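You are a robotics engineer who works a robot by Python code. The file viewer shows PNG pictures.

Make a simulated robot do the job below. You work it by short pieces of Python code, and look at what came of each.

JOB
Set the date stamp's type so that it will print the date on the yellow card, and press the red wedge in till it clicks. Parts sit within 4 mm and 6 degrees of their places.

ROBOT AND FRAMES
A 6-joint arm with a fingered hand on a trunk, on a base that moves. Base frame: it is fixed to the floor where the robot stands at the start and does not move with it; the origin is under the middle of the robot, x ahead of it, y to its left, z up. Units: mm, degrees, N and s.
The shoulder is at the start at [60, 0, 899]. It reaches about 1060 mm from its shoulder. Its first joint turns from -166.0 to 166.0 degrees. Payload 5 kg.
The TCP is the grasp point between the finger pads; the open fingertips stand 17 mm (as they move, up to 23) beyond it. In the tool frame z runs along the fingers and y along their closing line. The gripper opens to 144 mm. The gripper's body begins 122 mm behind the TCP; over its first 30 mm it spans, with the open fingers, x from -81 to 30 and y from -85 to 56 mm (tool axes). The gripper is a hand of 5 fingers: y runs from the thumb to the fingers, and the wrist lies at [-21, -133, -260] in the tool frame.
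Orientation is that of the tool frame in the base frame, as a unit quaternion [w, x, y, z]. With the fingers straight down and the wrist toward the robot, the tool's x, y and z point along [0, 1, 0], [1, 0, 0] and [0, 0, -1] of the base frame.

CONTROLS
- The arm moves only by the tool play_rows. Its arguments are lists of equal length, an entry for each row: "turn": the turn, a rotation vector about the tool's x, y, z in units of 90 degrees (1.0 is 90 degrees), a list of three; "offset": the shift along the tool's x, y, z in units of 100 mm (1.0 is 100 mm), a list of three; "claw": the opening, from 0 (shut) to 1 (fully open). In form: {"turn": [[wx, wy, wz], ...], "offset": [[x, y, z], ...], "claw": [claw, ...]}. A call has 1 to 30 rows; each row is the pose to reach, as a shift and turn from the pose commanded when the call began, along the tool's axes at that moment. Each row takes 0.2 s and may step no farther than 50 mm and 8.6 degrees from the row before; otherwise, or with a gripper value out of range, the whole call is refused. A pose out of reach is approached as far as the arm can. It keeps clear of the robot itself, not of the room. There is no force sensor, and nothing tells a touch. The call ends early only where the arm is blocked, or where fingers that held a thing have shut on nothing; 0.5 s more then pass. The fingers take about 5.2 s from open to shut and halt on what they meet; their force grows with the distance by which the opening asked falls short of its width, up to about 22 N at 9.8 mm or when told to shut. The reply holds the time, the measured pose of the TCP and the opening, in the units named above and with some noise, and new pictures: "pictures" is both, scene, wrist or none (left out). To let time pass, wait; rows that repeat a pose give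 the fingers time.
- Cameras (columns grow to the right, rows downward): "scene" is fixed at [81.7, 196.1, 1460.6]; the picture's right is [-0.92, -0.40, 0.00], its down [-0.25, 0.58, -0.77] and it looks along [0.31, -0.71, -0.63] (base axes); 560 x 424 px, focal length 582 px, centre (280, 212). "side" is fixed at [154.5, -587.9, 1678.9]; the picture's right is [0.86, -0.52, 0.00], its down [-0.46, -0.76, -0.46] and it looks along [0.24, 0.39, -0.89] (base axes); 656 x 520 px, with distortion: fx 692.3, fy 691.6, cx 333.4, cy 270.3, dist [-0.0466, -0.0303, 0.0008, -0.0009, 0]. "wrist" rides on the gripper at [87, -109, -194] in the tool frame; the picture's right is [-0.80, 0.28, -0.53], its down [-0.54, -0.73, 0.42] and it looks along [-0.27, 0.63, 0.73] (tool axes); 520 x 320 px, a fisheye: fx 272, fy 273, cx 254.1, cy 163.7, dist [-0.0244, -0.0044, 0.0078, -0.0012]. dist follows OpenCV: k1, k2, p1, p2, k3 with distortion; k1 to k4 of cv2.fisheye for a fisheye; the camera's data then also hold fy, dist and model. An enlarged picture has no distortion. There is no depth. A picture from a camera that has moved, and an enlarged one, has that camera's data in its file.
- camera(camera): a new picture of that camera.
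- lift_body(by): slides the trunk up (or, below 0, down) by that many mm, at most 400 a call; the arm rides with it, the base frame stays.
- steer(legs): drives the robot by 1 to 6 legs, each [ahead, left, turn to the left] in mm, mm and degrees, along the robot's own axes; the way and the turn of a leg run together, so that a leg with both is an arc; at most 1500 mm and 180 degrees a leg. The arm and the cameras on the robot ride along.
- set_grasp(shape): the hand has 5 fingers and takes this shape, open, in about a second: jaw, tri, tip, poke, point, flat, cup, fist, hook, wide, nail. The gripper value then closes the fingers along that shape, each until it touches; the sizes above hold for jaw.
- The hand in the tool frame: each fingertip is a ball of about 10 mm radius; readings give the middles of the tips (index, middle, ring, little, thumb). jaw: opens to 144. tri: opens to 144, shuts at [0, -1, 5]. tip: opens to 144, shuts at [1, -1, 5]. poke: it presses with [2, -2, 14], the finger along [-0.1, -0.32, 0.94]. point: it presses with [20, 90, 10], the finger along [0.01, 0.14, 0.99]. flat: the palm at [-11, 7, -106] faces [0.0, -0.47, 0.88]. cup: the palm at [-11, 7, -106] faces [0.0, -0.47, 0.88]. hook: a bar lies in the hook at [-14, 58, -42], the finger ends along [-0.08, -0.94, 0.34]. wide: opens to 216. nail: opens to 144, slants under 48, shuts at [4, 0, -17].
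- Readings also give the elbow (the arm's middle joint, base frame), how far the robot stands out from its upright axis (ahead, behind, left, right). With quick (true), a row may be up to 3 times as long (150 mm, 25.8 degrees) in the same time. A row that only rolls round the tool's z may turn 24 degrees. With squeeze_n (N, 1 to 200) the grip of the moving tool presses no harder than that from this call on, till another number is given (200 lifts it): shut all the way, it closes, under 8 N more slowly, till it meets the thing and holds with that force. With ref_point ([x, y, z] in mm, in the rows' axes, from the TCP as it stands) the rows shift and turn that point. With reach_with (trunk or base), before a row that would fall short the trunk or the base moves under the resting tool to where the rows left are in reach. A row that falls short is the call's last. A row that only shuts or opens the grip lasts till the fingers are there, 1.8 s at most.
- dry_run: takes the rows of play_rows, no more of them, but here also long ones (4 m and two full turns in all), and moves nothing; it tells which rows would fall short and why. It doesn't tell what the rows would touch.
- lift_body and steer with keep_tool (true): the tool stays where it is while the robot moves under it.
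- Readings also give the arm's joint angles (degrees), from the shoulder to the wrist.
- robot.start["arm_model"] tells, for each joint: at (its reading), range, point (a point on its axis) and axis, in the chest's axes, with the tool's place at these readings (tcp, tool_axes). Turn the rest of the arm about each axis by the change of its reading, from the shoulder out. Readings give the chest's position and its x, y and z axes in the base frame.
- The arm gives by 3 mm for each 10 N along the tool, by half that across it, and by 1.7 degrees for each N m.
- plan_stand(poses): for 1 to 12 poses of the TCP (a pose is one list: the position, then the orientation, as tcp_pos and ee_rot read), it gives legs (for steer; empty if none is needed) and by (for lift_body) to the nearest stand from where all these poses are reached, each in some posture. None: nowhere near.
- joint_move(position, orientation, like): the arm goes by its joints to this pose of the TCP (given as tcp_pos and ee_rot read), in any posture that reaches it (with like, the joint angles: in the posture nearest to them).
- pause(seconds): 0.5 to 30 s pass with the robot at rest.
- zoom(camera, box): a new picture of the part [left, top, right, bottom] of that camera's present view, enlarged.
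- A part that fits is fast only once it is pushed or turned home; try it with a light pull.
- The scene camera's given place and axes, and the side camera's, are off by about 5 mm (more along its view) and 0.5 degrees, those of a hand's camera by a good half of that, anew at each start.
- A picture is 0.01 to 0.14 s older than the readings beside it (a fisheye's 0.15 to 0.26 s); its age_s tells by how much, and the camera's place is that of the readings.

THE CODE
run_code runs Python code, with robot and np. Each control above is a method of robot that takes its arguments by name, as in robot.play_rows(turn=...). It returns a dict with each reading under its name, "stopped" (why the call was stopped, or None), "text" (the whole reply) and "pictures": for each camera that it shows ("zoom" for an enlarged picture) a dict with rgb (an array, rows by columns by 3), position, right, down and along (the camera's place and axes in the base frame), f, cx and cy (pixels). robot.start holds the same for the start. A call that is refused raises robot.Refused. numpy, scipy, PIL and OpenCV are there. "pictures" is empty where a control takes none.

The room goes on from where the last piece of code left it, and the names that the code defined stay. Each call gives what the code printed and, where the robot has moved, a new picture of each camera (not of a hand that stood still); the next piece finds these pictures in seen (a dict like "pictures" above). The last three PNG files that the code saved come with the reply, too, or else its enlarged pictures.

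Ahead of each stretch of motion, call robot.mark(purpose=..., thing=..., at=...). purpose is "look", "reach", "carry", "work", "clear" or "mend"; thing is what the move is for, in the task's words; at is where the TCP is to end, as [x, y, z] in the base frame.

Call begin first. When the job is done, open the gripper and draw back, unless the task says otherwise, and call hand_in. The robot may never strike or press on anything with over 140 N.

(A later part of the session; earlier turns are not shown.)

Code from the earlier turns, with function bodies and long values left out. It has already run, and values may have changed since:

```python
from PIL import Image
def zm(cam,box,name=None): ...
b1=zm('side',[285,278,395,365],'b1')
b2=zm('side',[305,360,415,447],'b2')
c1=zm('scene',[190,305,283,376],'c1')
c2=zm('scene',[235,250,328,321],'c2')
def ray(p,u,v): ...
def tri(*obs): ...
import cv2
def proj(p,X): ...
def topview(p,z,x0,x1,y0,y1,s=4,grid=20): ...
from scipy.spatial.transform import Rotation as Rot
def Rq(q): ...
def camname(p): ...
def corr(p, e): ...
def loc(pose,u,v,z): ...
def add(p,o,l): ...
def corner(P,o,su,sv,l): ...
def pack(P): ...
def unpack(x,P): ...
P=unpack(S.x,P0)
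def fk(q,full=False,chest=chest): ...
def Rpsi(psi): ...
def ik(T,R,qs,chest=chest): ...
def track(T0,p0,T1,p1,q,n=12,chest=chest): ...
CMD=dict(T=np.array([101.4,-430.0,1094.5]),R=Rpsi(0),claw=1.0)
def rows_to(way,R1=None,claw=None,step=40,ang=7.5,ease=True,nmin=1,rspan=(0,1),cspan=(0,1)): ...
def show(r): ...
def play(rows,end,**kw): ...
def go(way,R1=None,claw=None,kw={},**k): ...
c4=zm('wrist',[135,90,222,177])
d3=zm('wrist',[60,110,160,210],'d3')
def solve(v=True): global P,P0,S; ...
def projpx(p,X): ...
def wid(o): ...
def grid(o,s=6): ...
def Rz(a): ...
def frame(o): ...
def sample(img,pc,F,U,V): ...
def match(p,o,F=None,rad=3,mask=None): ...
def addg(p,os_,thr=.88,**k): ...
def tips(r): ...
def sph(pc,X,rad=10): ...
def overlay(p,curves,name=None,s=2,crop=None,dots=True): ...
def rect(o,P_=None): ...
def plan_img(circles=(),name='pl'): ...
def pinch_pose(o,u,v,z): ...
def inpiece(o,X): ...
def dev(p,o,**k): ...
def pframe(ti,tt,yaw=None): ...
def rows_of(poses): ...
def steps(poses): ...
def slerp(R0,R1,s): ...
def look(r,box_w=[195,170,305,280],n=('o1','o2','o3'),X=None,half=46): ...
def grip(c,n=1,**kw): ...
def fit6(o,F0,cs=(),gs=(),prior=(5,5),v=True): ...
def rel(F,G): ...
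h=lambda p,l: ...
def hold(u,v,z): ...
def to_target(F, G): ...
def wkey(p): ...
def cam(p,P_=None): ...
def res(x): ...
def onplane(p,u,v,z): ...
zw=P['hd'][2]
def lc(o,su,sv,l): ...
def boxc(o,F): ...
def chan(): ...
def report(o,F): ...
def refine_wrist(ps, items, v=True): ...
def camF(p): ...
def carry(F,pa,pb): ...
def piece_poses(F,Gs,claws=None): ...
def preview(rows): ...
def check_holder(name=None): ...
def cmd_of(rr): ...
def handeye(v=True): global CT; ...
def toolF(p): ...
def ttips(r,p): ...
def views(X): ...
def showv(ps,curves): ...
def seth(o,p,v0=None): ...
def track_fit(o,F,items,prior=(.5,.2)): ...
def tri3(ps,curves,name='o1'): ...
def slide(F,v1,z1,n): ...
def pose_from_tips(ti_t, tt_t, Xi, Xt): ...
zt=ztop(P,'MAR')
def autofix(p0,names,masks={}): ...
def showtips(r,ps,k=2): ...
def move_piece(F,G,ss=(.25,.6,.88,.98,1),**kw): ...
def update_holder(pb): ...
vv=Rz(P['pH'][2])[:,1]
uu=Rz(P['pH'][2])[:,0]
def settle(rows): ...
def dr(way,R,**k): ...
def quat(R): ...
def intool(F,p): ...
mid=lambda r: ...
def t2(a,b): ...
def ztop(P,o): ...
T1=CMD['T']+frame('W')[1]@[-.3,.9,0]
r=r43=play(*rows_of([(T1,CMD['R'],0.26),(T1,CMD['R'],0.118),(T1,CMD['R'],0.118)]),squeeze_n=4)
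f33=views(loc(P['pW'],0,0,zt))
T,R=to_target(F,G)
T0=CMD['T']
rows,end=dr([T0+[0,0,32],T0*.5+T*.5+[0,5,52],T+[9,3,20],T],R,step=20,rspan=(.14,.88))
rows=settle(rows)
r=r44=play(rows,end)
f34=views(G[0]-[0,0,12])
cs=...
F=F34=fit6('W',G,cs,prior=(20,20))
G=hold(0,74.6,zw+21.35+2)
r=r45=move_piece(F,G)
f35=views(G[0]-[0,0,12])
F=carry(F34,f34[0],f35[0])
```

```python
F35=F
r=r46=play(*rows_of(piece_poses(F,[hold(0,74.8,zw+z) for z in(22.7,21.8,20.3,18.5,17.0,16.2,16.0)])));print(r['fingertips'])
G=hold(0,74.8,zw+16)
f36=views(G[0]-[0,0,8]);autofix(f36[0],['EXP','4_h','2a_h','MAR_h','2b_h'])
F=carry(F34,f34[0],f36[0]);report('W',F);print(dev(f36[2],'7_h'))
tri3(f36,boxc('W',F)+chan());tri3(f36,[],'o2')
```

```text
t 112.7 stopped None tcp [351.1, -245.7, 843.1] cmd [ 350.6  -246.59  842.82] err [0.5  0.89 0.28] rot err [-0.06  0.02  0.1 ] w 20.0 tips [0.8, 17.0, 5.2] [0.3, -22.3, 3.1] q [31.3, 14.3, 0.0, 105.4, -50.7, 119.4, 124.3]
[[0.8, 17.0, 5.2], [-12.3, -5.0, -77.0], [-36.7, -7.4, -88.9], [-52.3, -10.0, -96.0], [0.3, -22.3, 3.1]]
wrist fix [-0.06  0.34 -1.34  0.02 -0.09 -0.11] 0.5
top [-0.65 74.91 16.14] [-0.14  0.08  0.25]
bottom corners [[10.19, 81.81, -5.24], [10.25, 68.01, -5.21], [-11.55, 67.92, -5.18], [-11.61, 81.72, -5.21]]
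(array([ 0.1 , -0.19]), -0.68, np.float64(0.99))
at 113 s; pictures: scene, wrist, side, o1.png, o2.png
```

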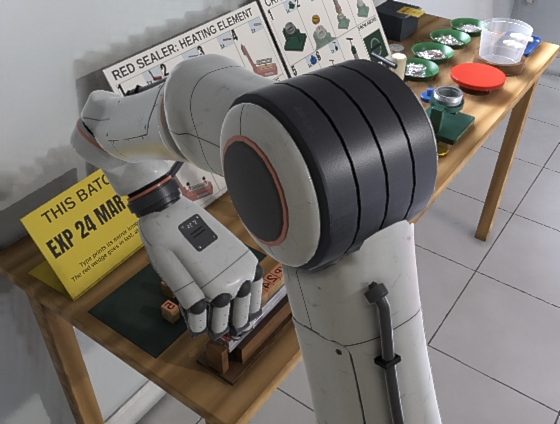

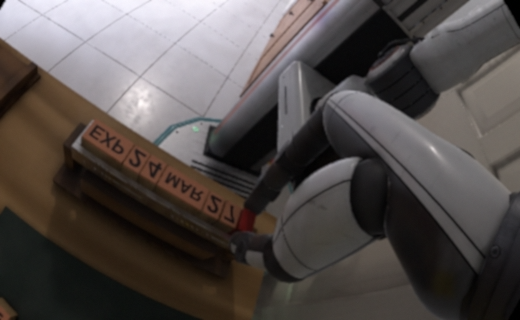

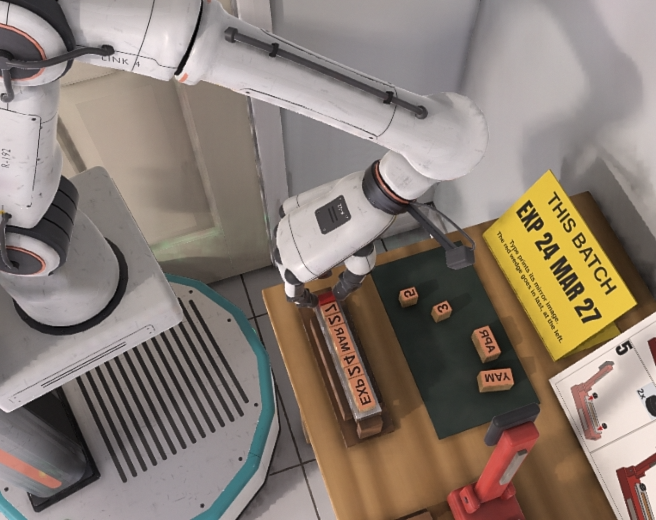

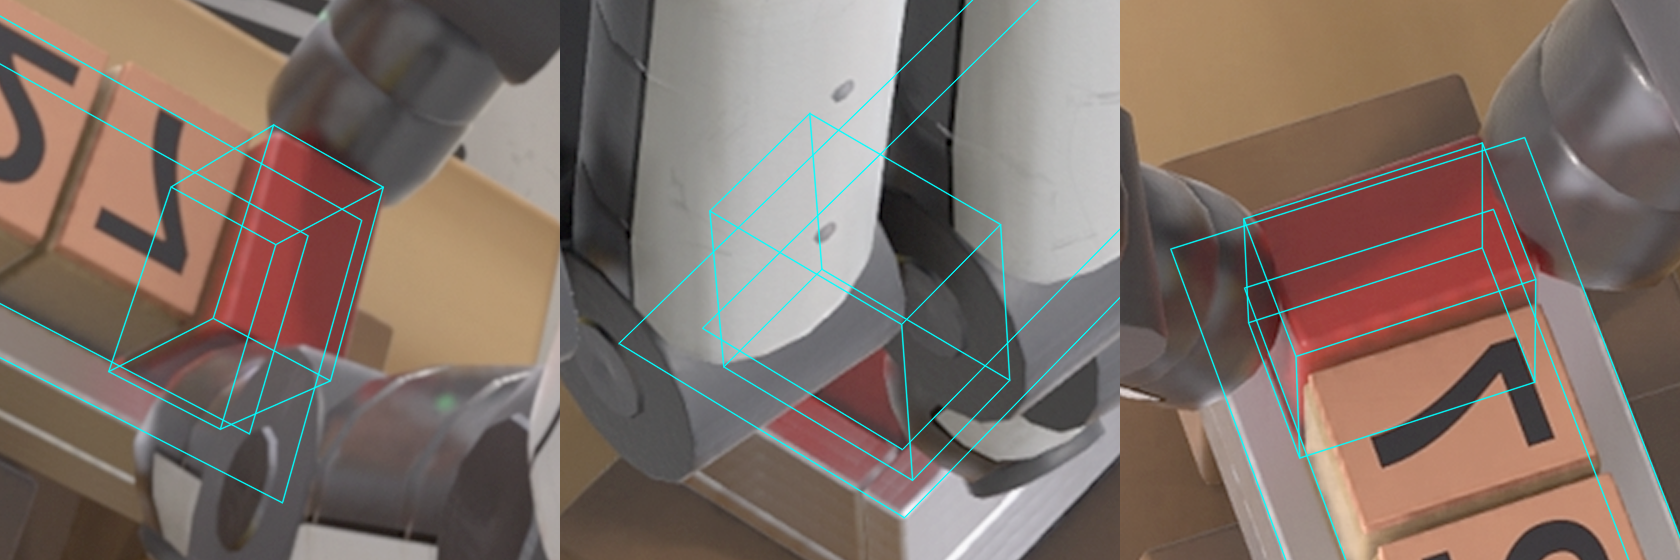

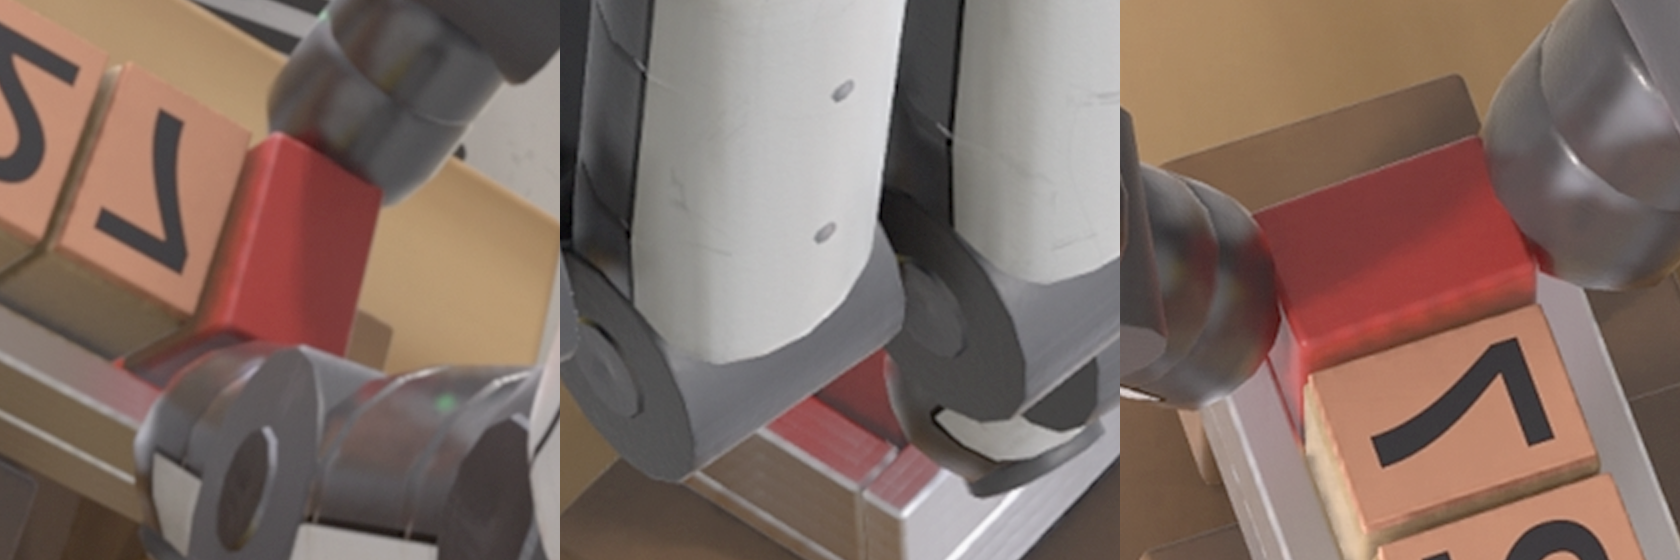

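```python
def hc(ps,l):
    off=[(0,100,100),(560,140,80),(1120,190,120)];out=[]
    for a,b,c,u,v in l:
        i=int(u//560);out.append((ps[i],a,b,c,(u-off[i][0])/2+off[i][1],v/2+off[i][2]))
    return out
cs=hc(f36,[(-1,-1,1,278,130),(-1,1,1,385,192),(1,-1,1,226,329),(1,1,1,1480,135),(1,-1,1,1538,265),(-1,-1,1,1302,343)])
F=fit6('W',F,cs,prior=(2,2));report('W',F)
k1=zm('side',[305,282,349,317]);k2=zm('scene',[203,325,245,357]);k3=zm('wrist',[215,195,265,245])
for p,n in((k1,'o1'),(k2,'o2'),(k3,'o3')): overlay(p,[],n,s=1)
```

```text
fit rms 0.46 sd [0.16 0.26 0.55 1.57 1.38 0.7 ]
top [-0.2  75.76 16.3 ] [-2.02  1.1   1.58]
bottom corners [[10.1, 82.19, -5.49], [10.49, 68.41, -5.01], [-11.3, 67.81, -4.58], [-11.68, 81.6, -5.06]]
at 113 s; pictures: o1.png, o2.png, o3.png
```

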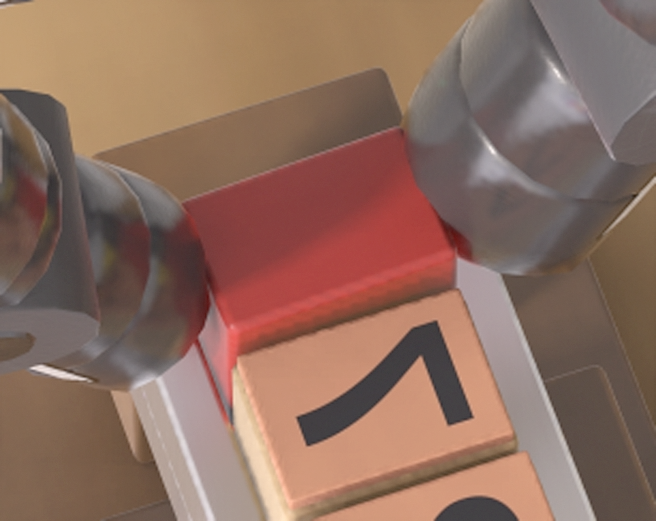

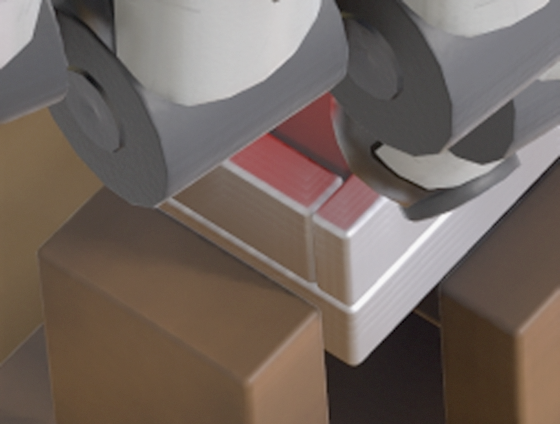

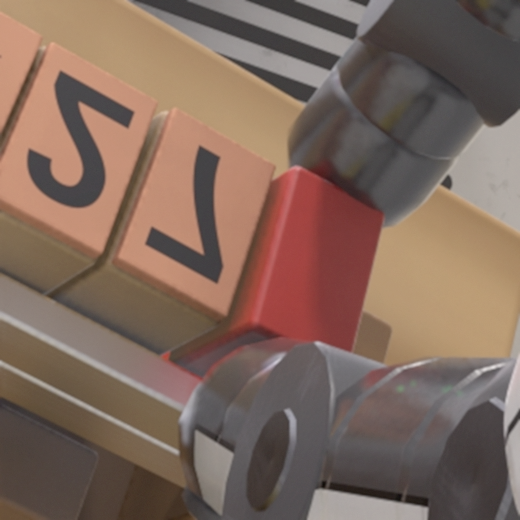

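```python
T1=CMD['T']+[0,0,-1.5]+.3*uu
r=r47=play(*rows_of([(T1+[0,0,.6],CMD['R'],0.118),(T1,CMD['R'],0.118),(T1,CMD['R'],0.23)]));print(r['fingertips'])
f37=views(G[0]-[0,0,8]);autofix(f37[0],['EXP','4_h','2a_h','MAR_h','2b_h']);print(dev(f37[2],'7_h'))
k1=zm('side',[305,282,349,317]);k2=zm('scene',[203,320,245,352]);k3=zm('wrist',[215,195,265,245])
for p,n in((k1,'o1'),(k2,'o2'),(k3,'o3')): overlay(p,[],n,s=1)
```

```text
t 114.6 stopped None tcp [350.4, -246.6, 841.7] cmd [ 350.89 -246.65  841.32] err [-0.49  0.05  0.38] rot err [-0.06  0.02  0.1 ] w 33.8 tips [0.2, 26.5, 4.6] [0.0, -27.9, 4.0] q [31.3, 14.4, 0.0, 105.6, -50.4, 118.9, 124.6]
[[0.2, 26.5, 4.6], [-12.2, -5.6, -67.9], [-34.7, -9.4, -81.7], [-51.6, -10.5, -90.3], [0.0, -27.9, 4.0]]
wrist fix [-0.74 -0.02 -0.77  0.04 -0.11 -0.1 ] 0.37
(array([ 0.08, -0.29]), -0.43, np.float64(1.0))
at 115 s; pictures: scene, wrist, side, o1.png, o2.png, o3.png
```

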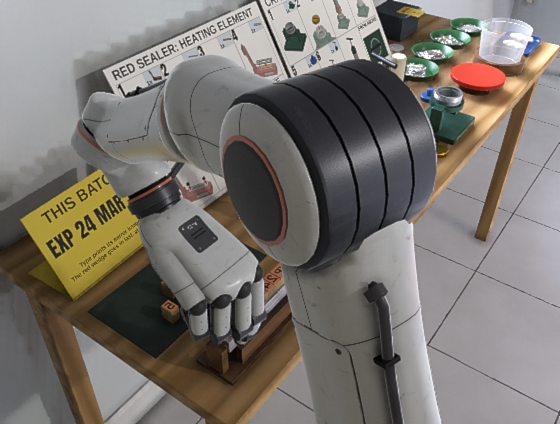

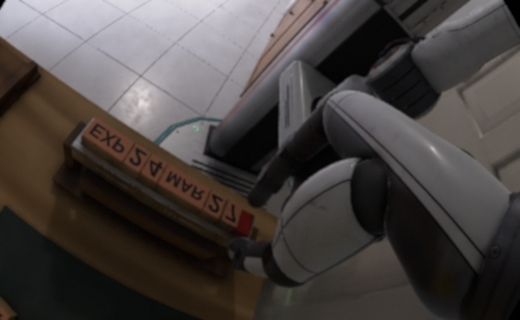

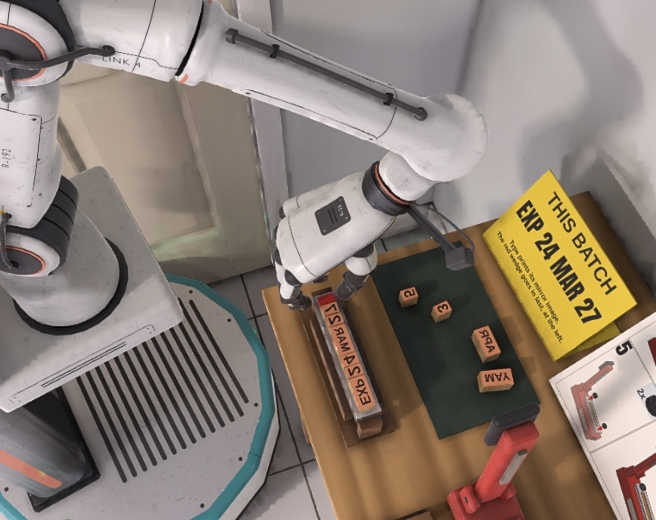

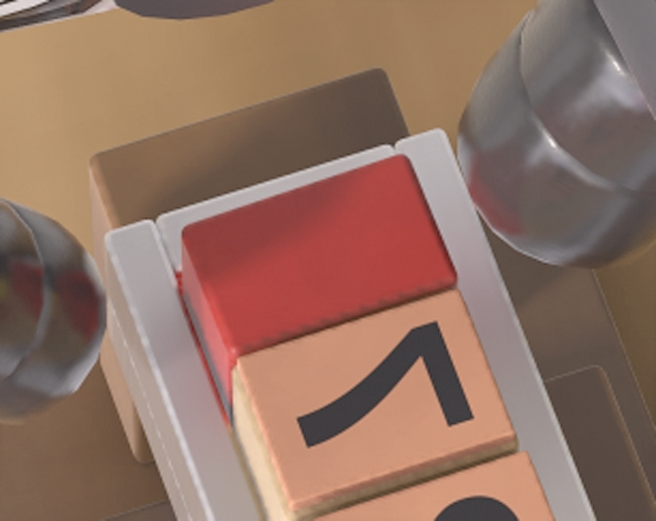

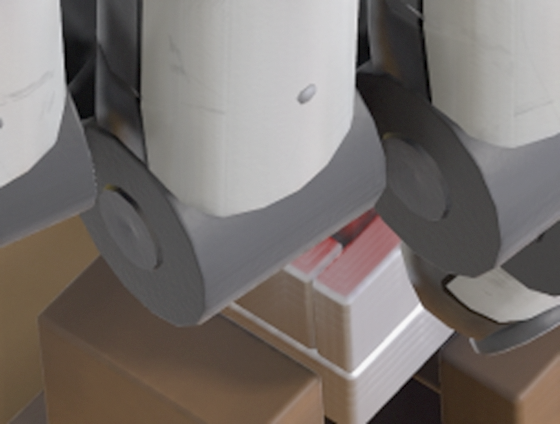

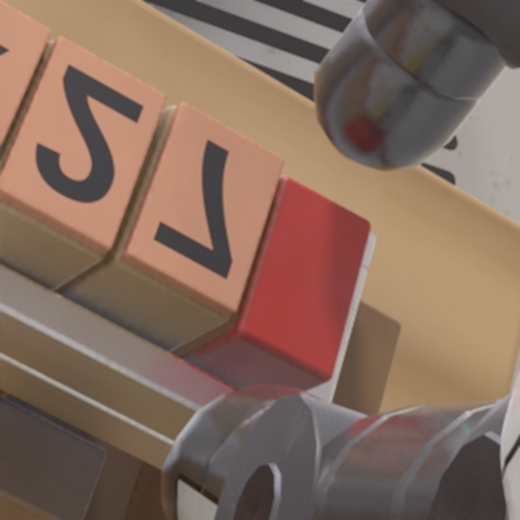

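```python
cs=[(k1,-1,1,1,181,225),(k1,1,1,1,408,151),(k1,1,-1,1,458,279),(k1,-1,-1,1,231,353),(k3,-1,-1,1,283,175),(k3,-1,1,1,374,225),(k3,1,1,1,330,380),(k3,1,-1,1,238,333)]
F=F47=fit6('W',hold(0,75,zw+11),cs,prior=(5,2));report('W',F);k1_before=k1
print([rel((x,np.eye(3)),hold(0,0,zw))[0] for x in ttips(r47,f37[0])])
print(np.degrees(Rot.from_matrix(Rpsi(-192).T@CMD['R']).as_rotvec()))
```

```text
fit rms 0.69 sd [0.08 0.14 0.3  0.98 0.91 0.4 ]
top [-0.03 75.49 11.38] [-1.89 -0.24  0.42]
bottom corners [[10.91, 81.76, -10.15], [11.01, 67.97, -9.69], [-10.79, 67.8, -9.78], [-10.89, 81.6, -10.24]]
[array([-28.62,  79.56,   9.55]), array([25.74, 77.45,  9.44])]
[-0.64 -0.43  2.12]
at 115 s; pictures: none, as the robot has not moved
```

```python
def bright(p,crop,s=3,g=.4):
    im=p['rgb'][crop[1]:crop[3],crop[0]:crop[2]];im=cv2.resize(im,None,fx=s,fy=s,interpolation=cv2.INTER_CUBIC);return (255*(im/255.)**g).astype(np.uint8)
Image.fromarray(np.concatenate([bright(c1,[180,160,380,380],4),bright(c2,[280,130,480,350],4)],1)).save('o1.png')
u1=zm('wrist',[175,220,255,300]);u2=zm('wrist',[45,150,105,210])
Image.fromarray(np.concatenate([bright(u1,[0,0,520,520],1,.5),bright(u2,[0,0,520,520],1,.5)],1)).save('o2.png')
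Image.fromarray(np.concatenate([bright(c4,[0,80,200,280],3,.5),bright(d3,[280,240,480,440],3,.5)],1)).save('o3.png')
Hh=hold(0,0,zw)
def t3(*obs):
    X,e=tri(*[(cam(p),u,v) for p,u,v in obs]);return rel((X,np.eye(3)),Hh)[0],e
print('rail left top outer',t3((b1,150,240),(c1,313,269)),'rail right top outer',t3((b2,236,324),(c2,388,236)),'end block',t3((b1,156,88),(c1,192,291)),t3((b1,273,53),(c1,98,234)),'plate',t3((b1,343,100),(c1,40,323)))
```

```text
rail left top outer (array([-24.99,  72.06, -26.02]), [0.3, 0.3]) rail right top outer (array([-25.55, -70.54, -25.83]), [0.4, 0.4]) end block (array([-13.56, 101.6 , -11.51]), [0.1, 0.1]) (array([ 14.92, 101.51, -12.44]), [0.3, 0.3]) plate (array([ 34.17, 104.72, -57.44]), [0.0, 0.0])
at 115 s; pictures: o1.png, o2.png, o3.png
```

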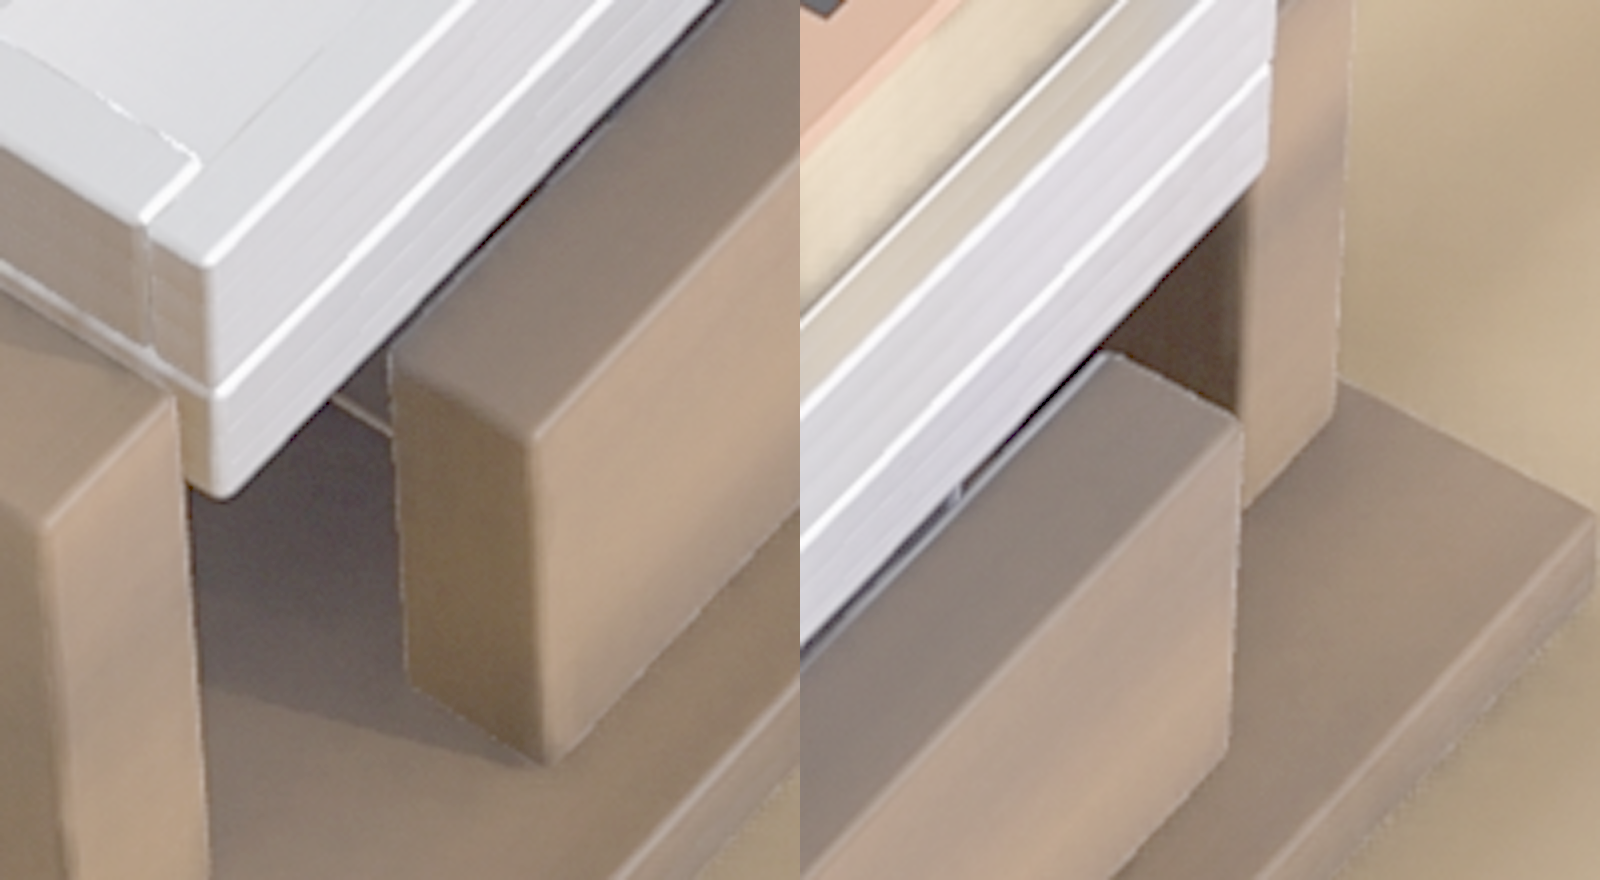

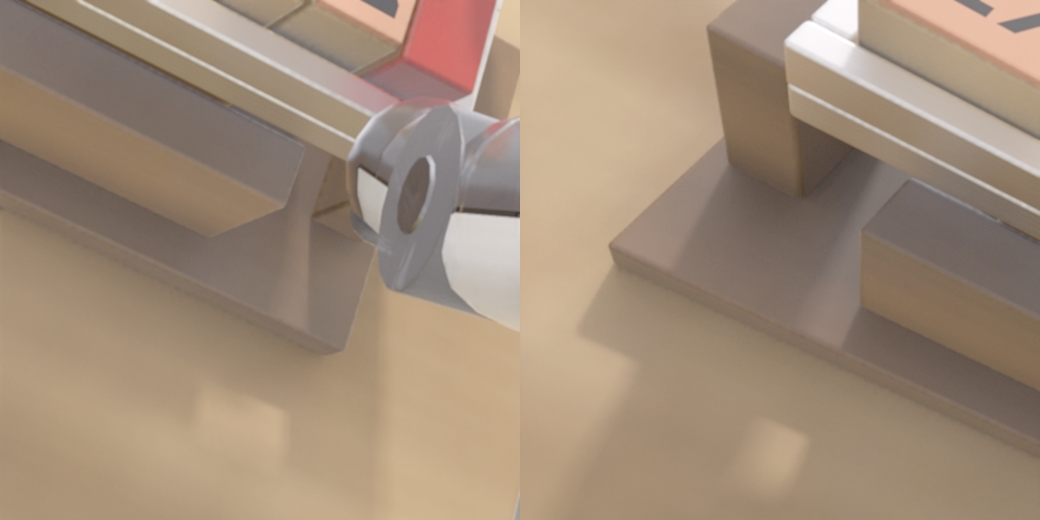

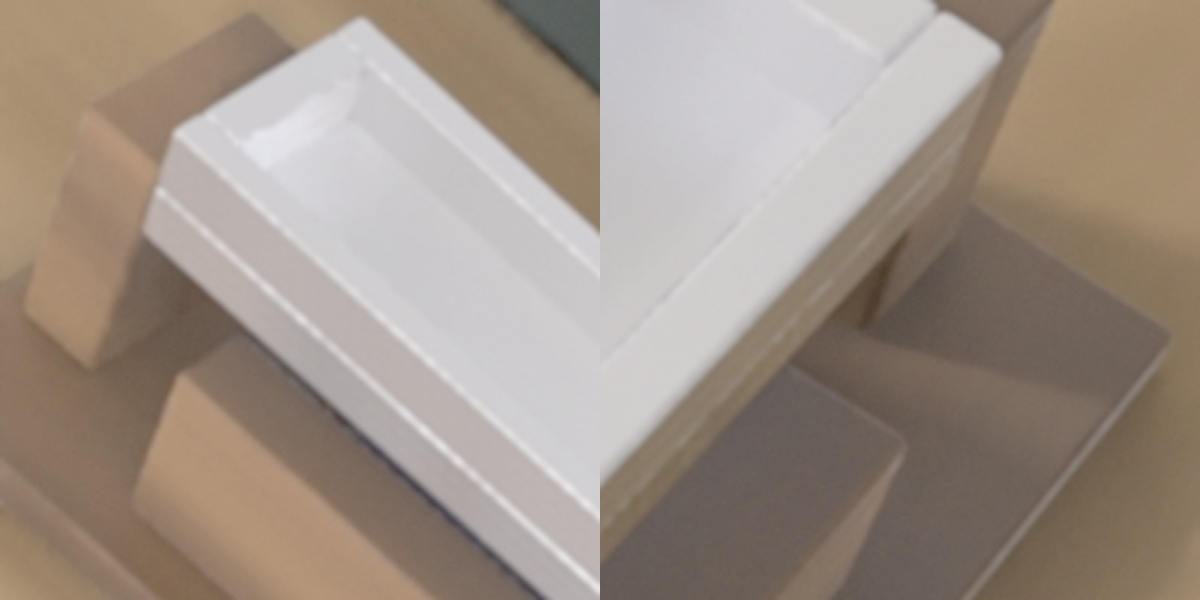

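```python
print('handle foot',onplane(c1,263,260,zw-57.4),onplane(c1,277.5,269,zw-57.4),'rail foot',onplane(c1,316,351,zw-57.4),'post inner',onplane(c1,224,260,zw-11.8),'right',onplane(c2,320,255,zw-26))
# lean the hand 15 degrees so that the finger pushes toward the stamp's foot
Hh=hold(0,0,zw)
Rp=Rot.from_rotvec(-uu*np.radians(15)).as_matrix()@Rpsi(P['pH'][2]-180)@Rot.from_euler('x',-8,degrees=True).as_matrix()
print('finger dir in holder',Hh[1].T@Rp@[-.1,-.32,.94],'tool z',Hh[1].T@Rp[:,2])
tipc=np.array([2,-2,4.5])
T=loc(P['pH'],0,79,zw+11+9.3+16)-Rp@tipc;T0=CMD['T']
rows,end=dr([T0+[0,0,16],T],Rp,step=9,ang=6,rspan=(.5,1))
print(T,T0,[rel((T+Rp@np.array(r47['fingertips'][i]),np.eye(3)),Hh)[0] for i in(0,4)],[rel((T+Rp@np.array(x),np.eye(3)),Hh)[0] for x in([0,-30,23],[0,-80,23])])
```

```text
handle foot [ 2.63 58.72] [-1.94 58.75] rail foot [-24.48  72.11] post inner [-13.86  90.46] right [-14.7  -54.72]
finger dir in holder [ 0.19 -0.16 -0.97] tool z [-0.14 -0.26 -0.96]
8 every row is in reach
[ 353.17 -242.49  867.91] [ 350.89 -246.65  841.32] [array([-28.24,  81.74,  39.57]), array([25.72, 80.13, 32.78])] [array([25.15, 75.18, 14.32]), array([74.67, 73.38,  7.6 ])]
at 115 s; pictures: scene, wrist, side
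```

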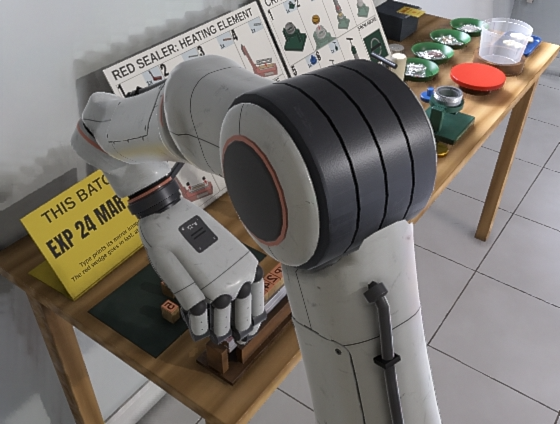

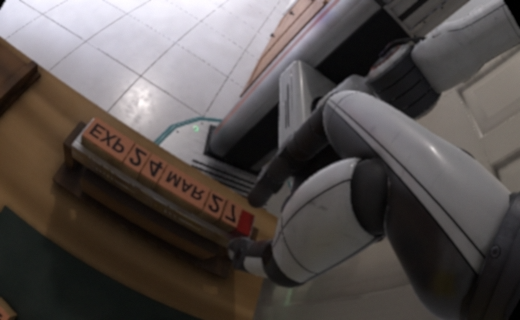

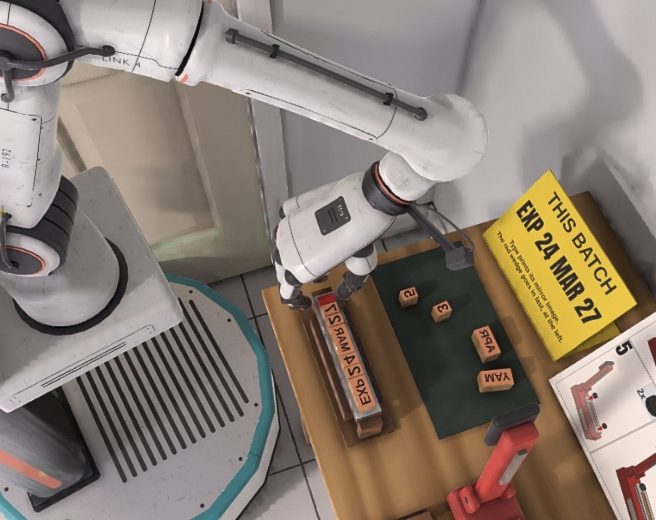

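```python
robot.mark(purpose='reach',thing='red wedge',at=(T-[0,0,16]).tolist())
r=r48=play(rows,end,squeeze_n=200)
r=r49=robot.set_grasp(shape='poke');print(r['text']);CMD['claw']=1.0
f38=views(loc(P['pH'],0,75,zw+18));autofix(f38[0],['EXP','4_h','2a_h','MAR_h','2b_h'])
print([rel((x,np.eye(3)),Hh)[0] for x in ttips(r,f38[0])])
for p,n in zip(f38,('o1','o2','o3')): overlay(p,[sph(cam(p),ttips(r,f38[0])[0],9.2)],n,s=2 if n=='o1' else 1)
```

```text
t 116.6 stopped None tcp [353.9, -240.8, 869.2] cmd [ 353.17 -242.49  867.91] err [0.73 1.69 1.29] rot err [ 0.06 -0.05  0.31] w 34.3 tips [0.2, 26.5, 4.6] [0.0, -27.9, 4.0] q [22.3, 16.6, 0.0, 103.5, -65.2, 129.6, 132.2]
t: 118.2
tcp_pos: [354.1, -240.9, 869.7]
ee_rot: [-0.144, -0.615, 0.774, -0.03]
gripper_width: 0.0
shape: poke
fingertips: [[1.2, 10.2, 7.0], [-13.0, -5.3, -60.1], [-36.0, -11.1, -71.5], [-55.4, -13.0, -82.4], [55.6, 52.1, -42.3]]
joint angles: [22.4, 16.6, 0.0, 103.4, -65.1, 129.7, 132.0]
elbow: [187.4, -52.2, 1267.0]
trunk travel left (down, up): [-348.0, 242.0]
robot x, y, heading: [-1.8, -1.5, 0.1]
stands out: [595.0, 319.0, 319.0, 327.0]
chest position: [0.0, -0.9, 939.3]
chest axes: [[1.0, 0.0, -0.0008], [0.0, 1.0, 0.0002], [0.0008, -0.0002, 1.0]]
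wrist fix [-0.5  -0.23 -0.94  0.04 -0.15 -0.11] 0.44
[array([-10.67,  80.11,  36.24]), array([-45.76,  41.81, 102.93])]
at 118 s; pictures: scene, wrist, side, o1.png, o2.png, o3.png
```

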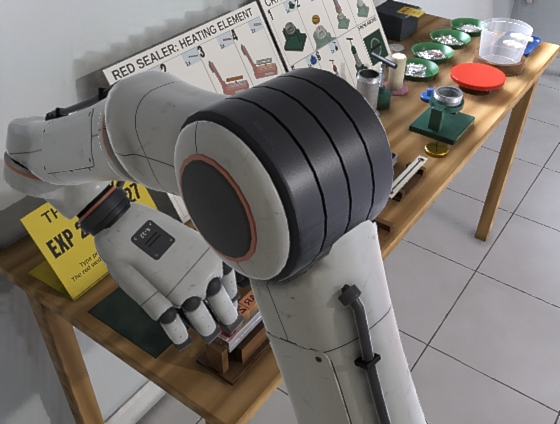

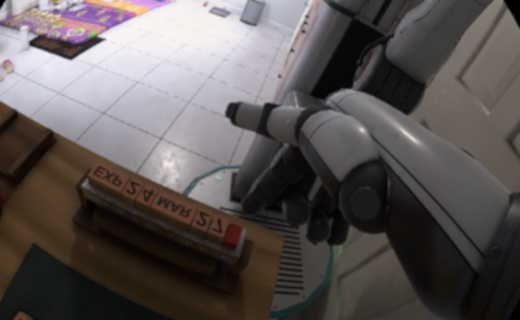

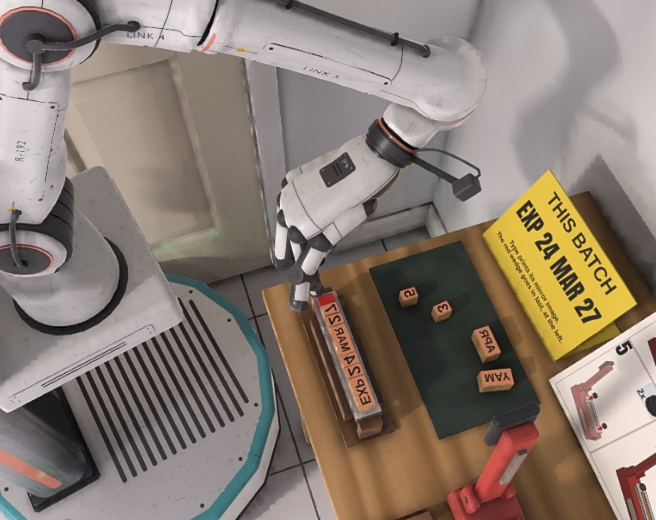

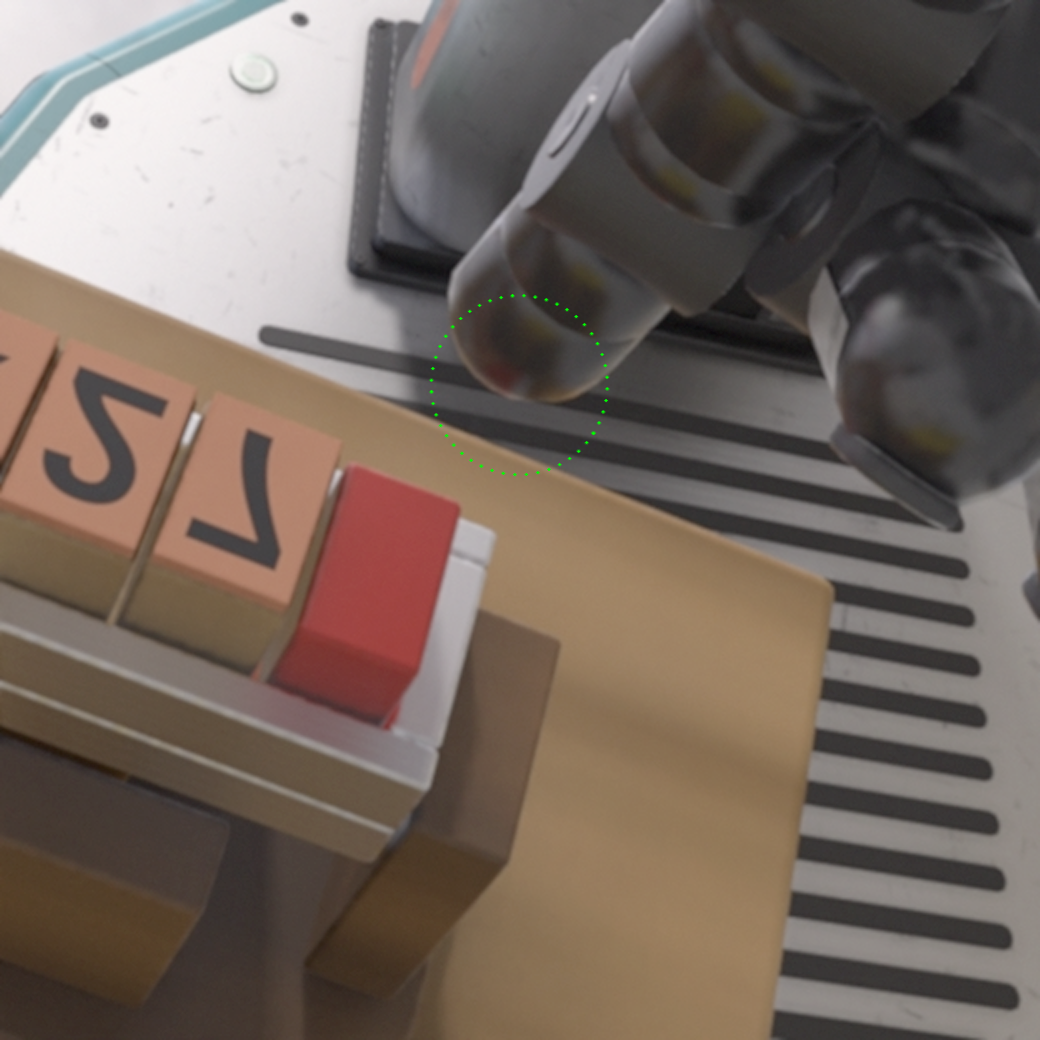

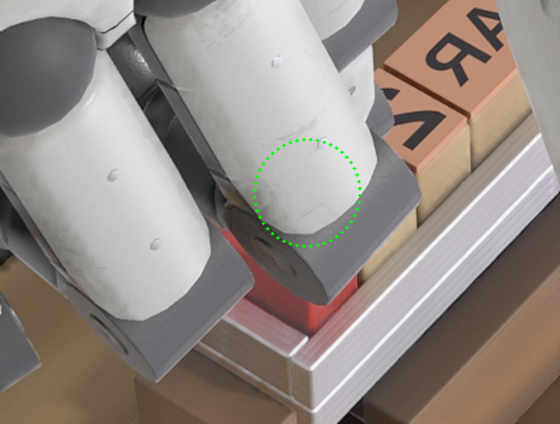

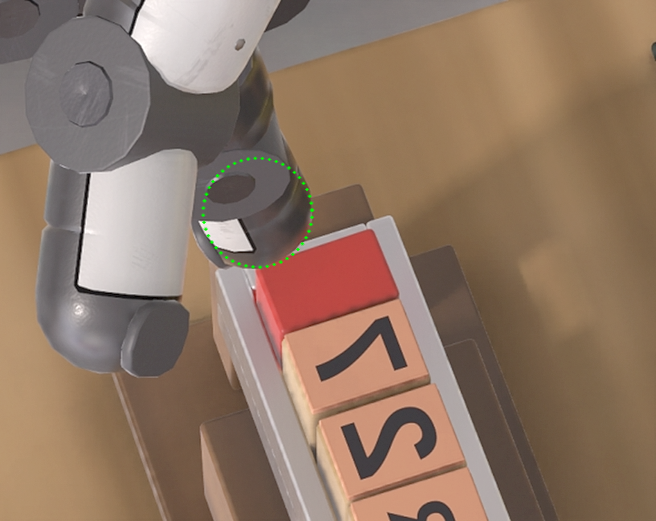

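```python
print(robot.dry_run(turn=[[0,0,0]],offset=[[0,0,0]],claw=[1.0])['text'])
f38=views(loc(P['pH'],0,75,zw+18));autofix(f38[0],['EXP','4_h','2a_h','MAR_h','2b_h'])
Tt,Rt=toolF(f38[0])
for p,n in zip(f38,('o1','o2','o3')): overlay(p,[sph(cam(p),Tt+Rt@tipc,9.2)],n,s=2 if n=='o1' else 1)
```

```text
every row is in reach
fingertips at the last pose, as now bent (base frame): [[342.0, -243.0, 864.0], [373.0, -217.0, 922.0], [386.0, -194.0, 926.0], [393.0, -175.0, 932.0], [301.0, -273.0, 930.0]]
wrist fix [-0.41 -0.22 -1.04  0.04 -0.16 -0.09] 0.44
at 118 s; pictures: scene, wrist, side, o1.png, o2.png, o3.png
```

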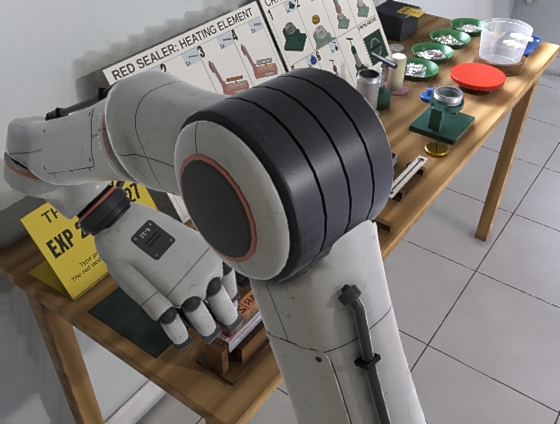

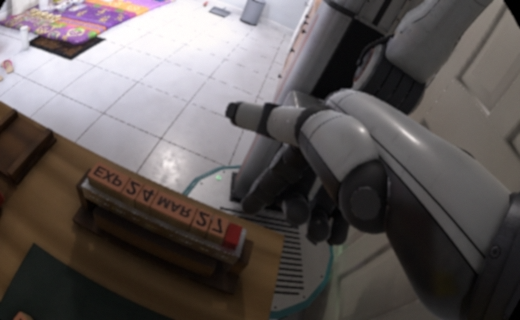

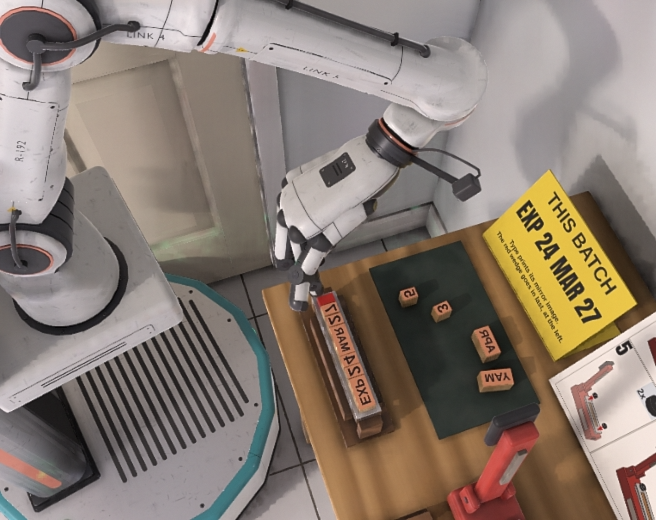

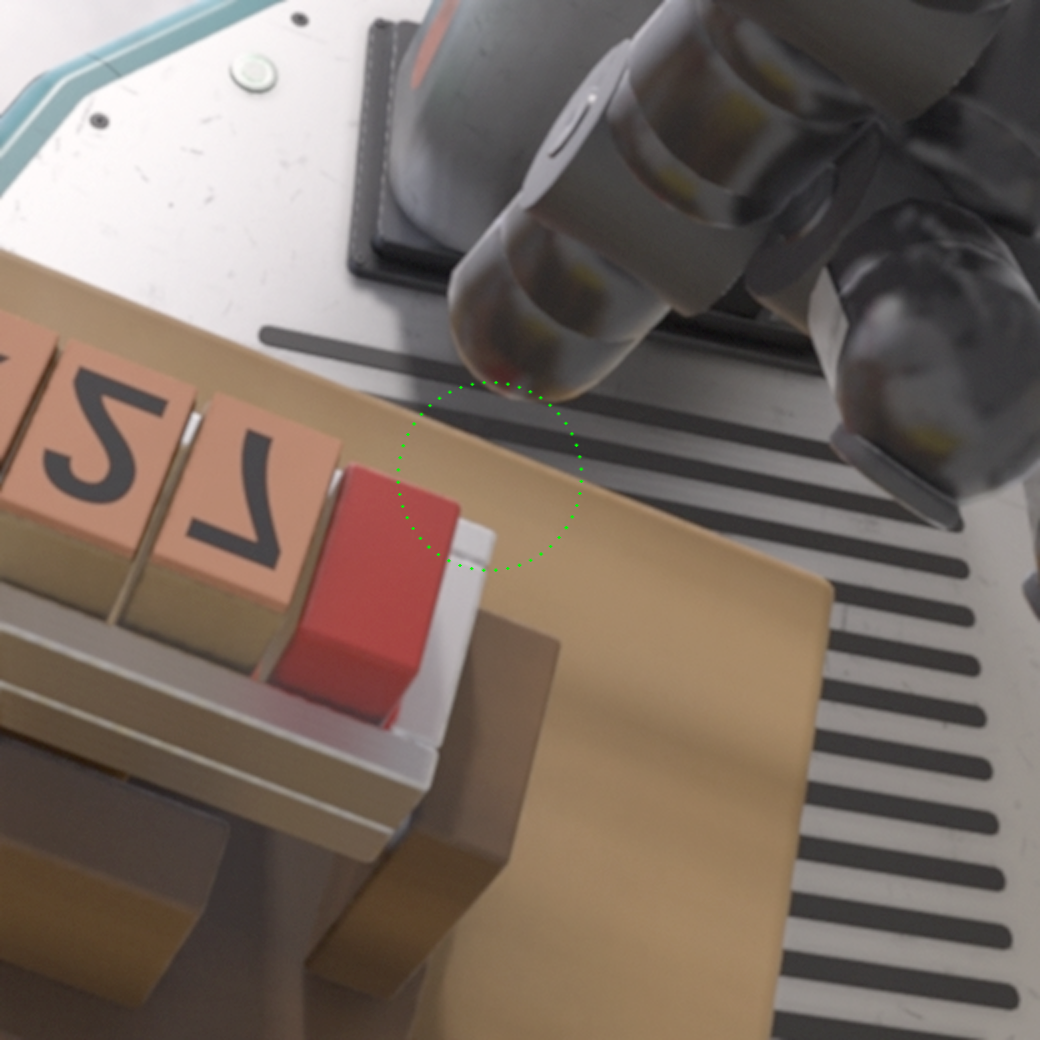

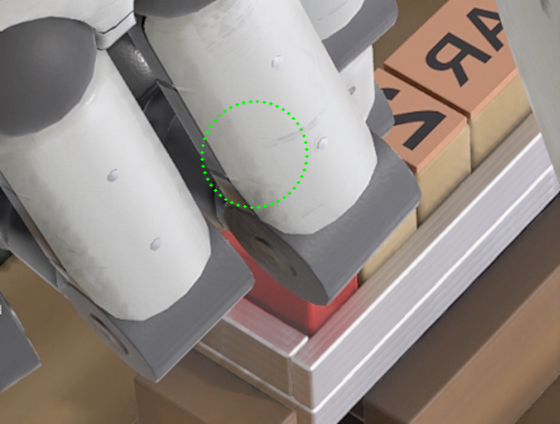

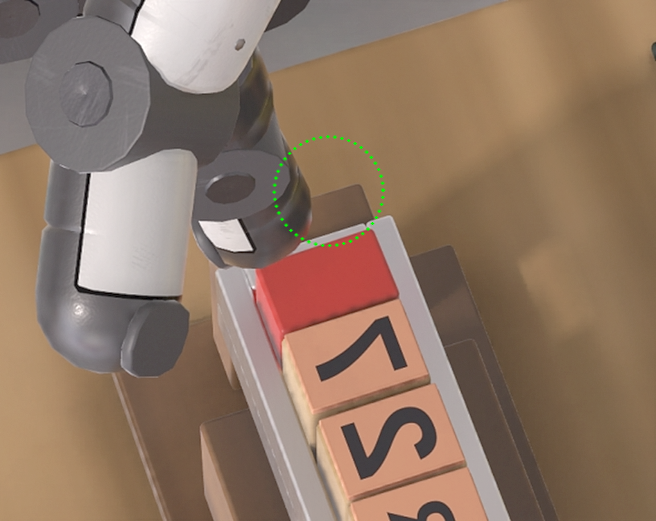

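```python
T0=CMD['T'];T1=T0+[0,0,-8]-2*vv
r=r50=play(*rows_of([(T0+(T1-T0)*s,CMD['R'],1.0) for s in(.08,.25,.48,.7,.88,.97,1)]));print(r['fingertips'])
f39=views(loc(P['pH'],0,75,zw+18));autofix(f39[0],['EXP','4_h','2a_h','MAR_h','2b_h'])
print([rel((x,np.eye(3)),Hh)[0] for x in ttips(r,f39[0])])
for p,n in zip(f39,('o1','o2','o3')): overlay(p,[sph(cam(p),ttips(r,f39[0])[0],9.2)],n,s=2 if n=='o1' else 1)
```

```text
t 120.1 stopped None tcp [353.6, -244.7, 860.3] cmd [ 352.77 -244.44  859.91] err [ 0.83 -0.26  0.39] rot err [ 0.06 -0.03  0.24] w 0.0 tips [2.8, 5.1, 1.4] [10.8, -7.2, -55.8] q [22.7, 17.3, 0.0, 103.8, -64.2, 128.0, 133.1]
[[2.8, 5.1, 1.4], [-13.1, -5.8, -65.9], [-36.3, -10.4, -79.1], [-53.5, -11.1, -86.8], [10.8, -7.2, -55.8]]
wrist fix [ 0.49  0.41 -1.08 -0.04 -0.01 -0.1 ] 0.4
[array([-5.52, 77.32, 33.16]), array([14.37, 83.52, 88.41])]
at 120 s; pictures: scene, wrist, side, o1.png, o2.png, o3.png
```

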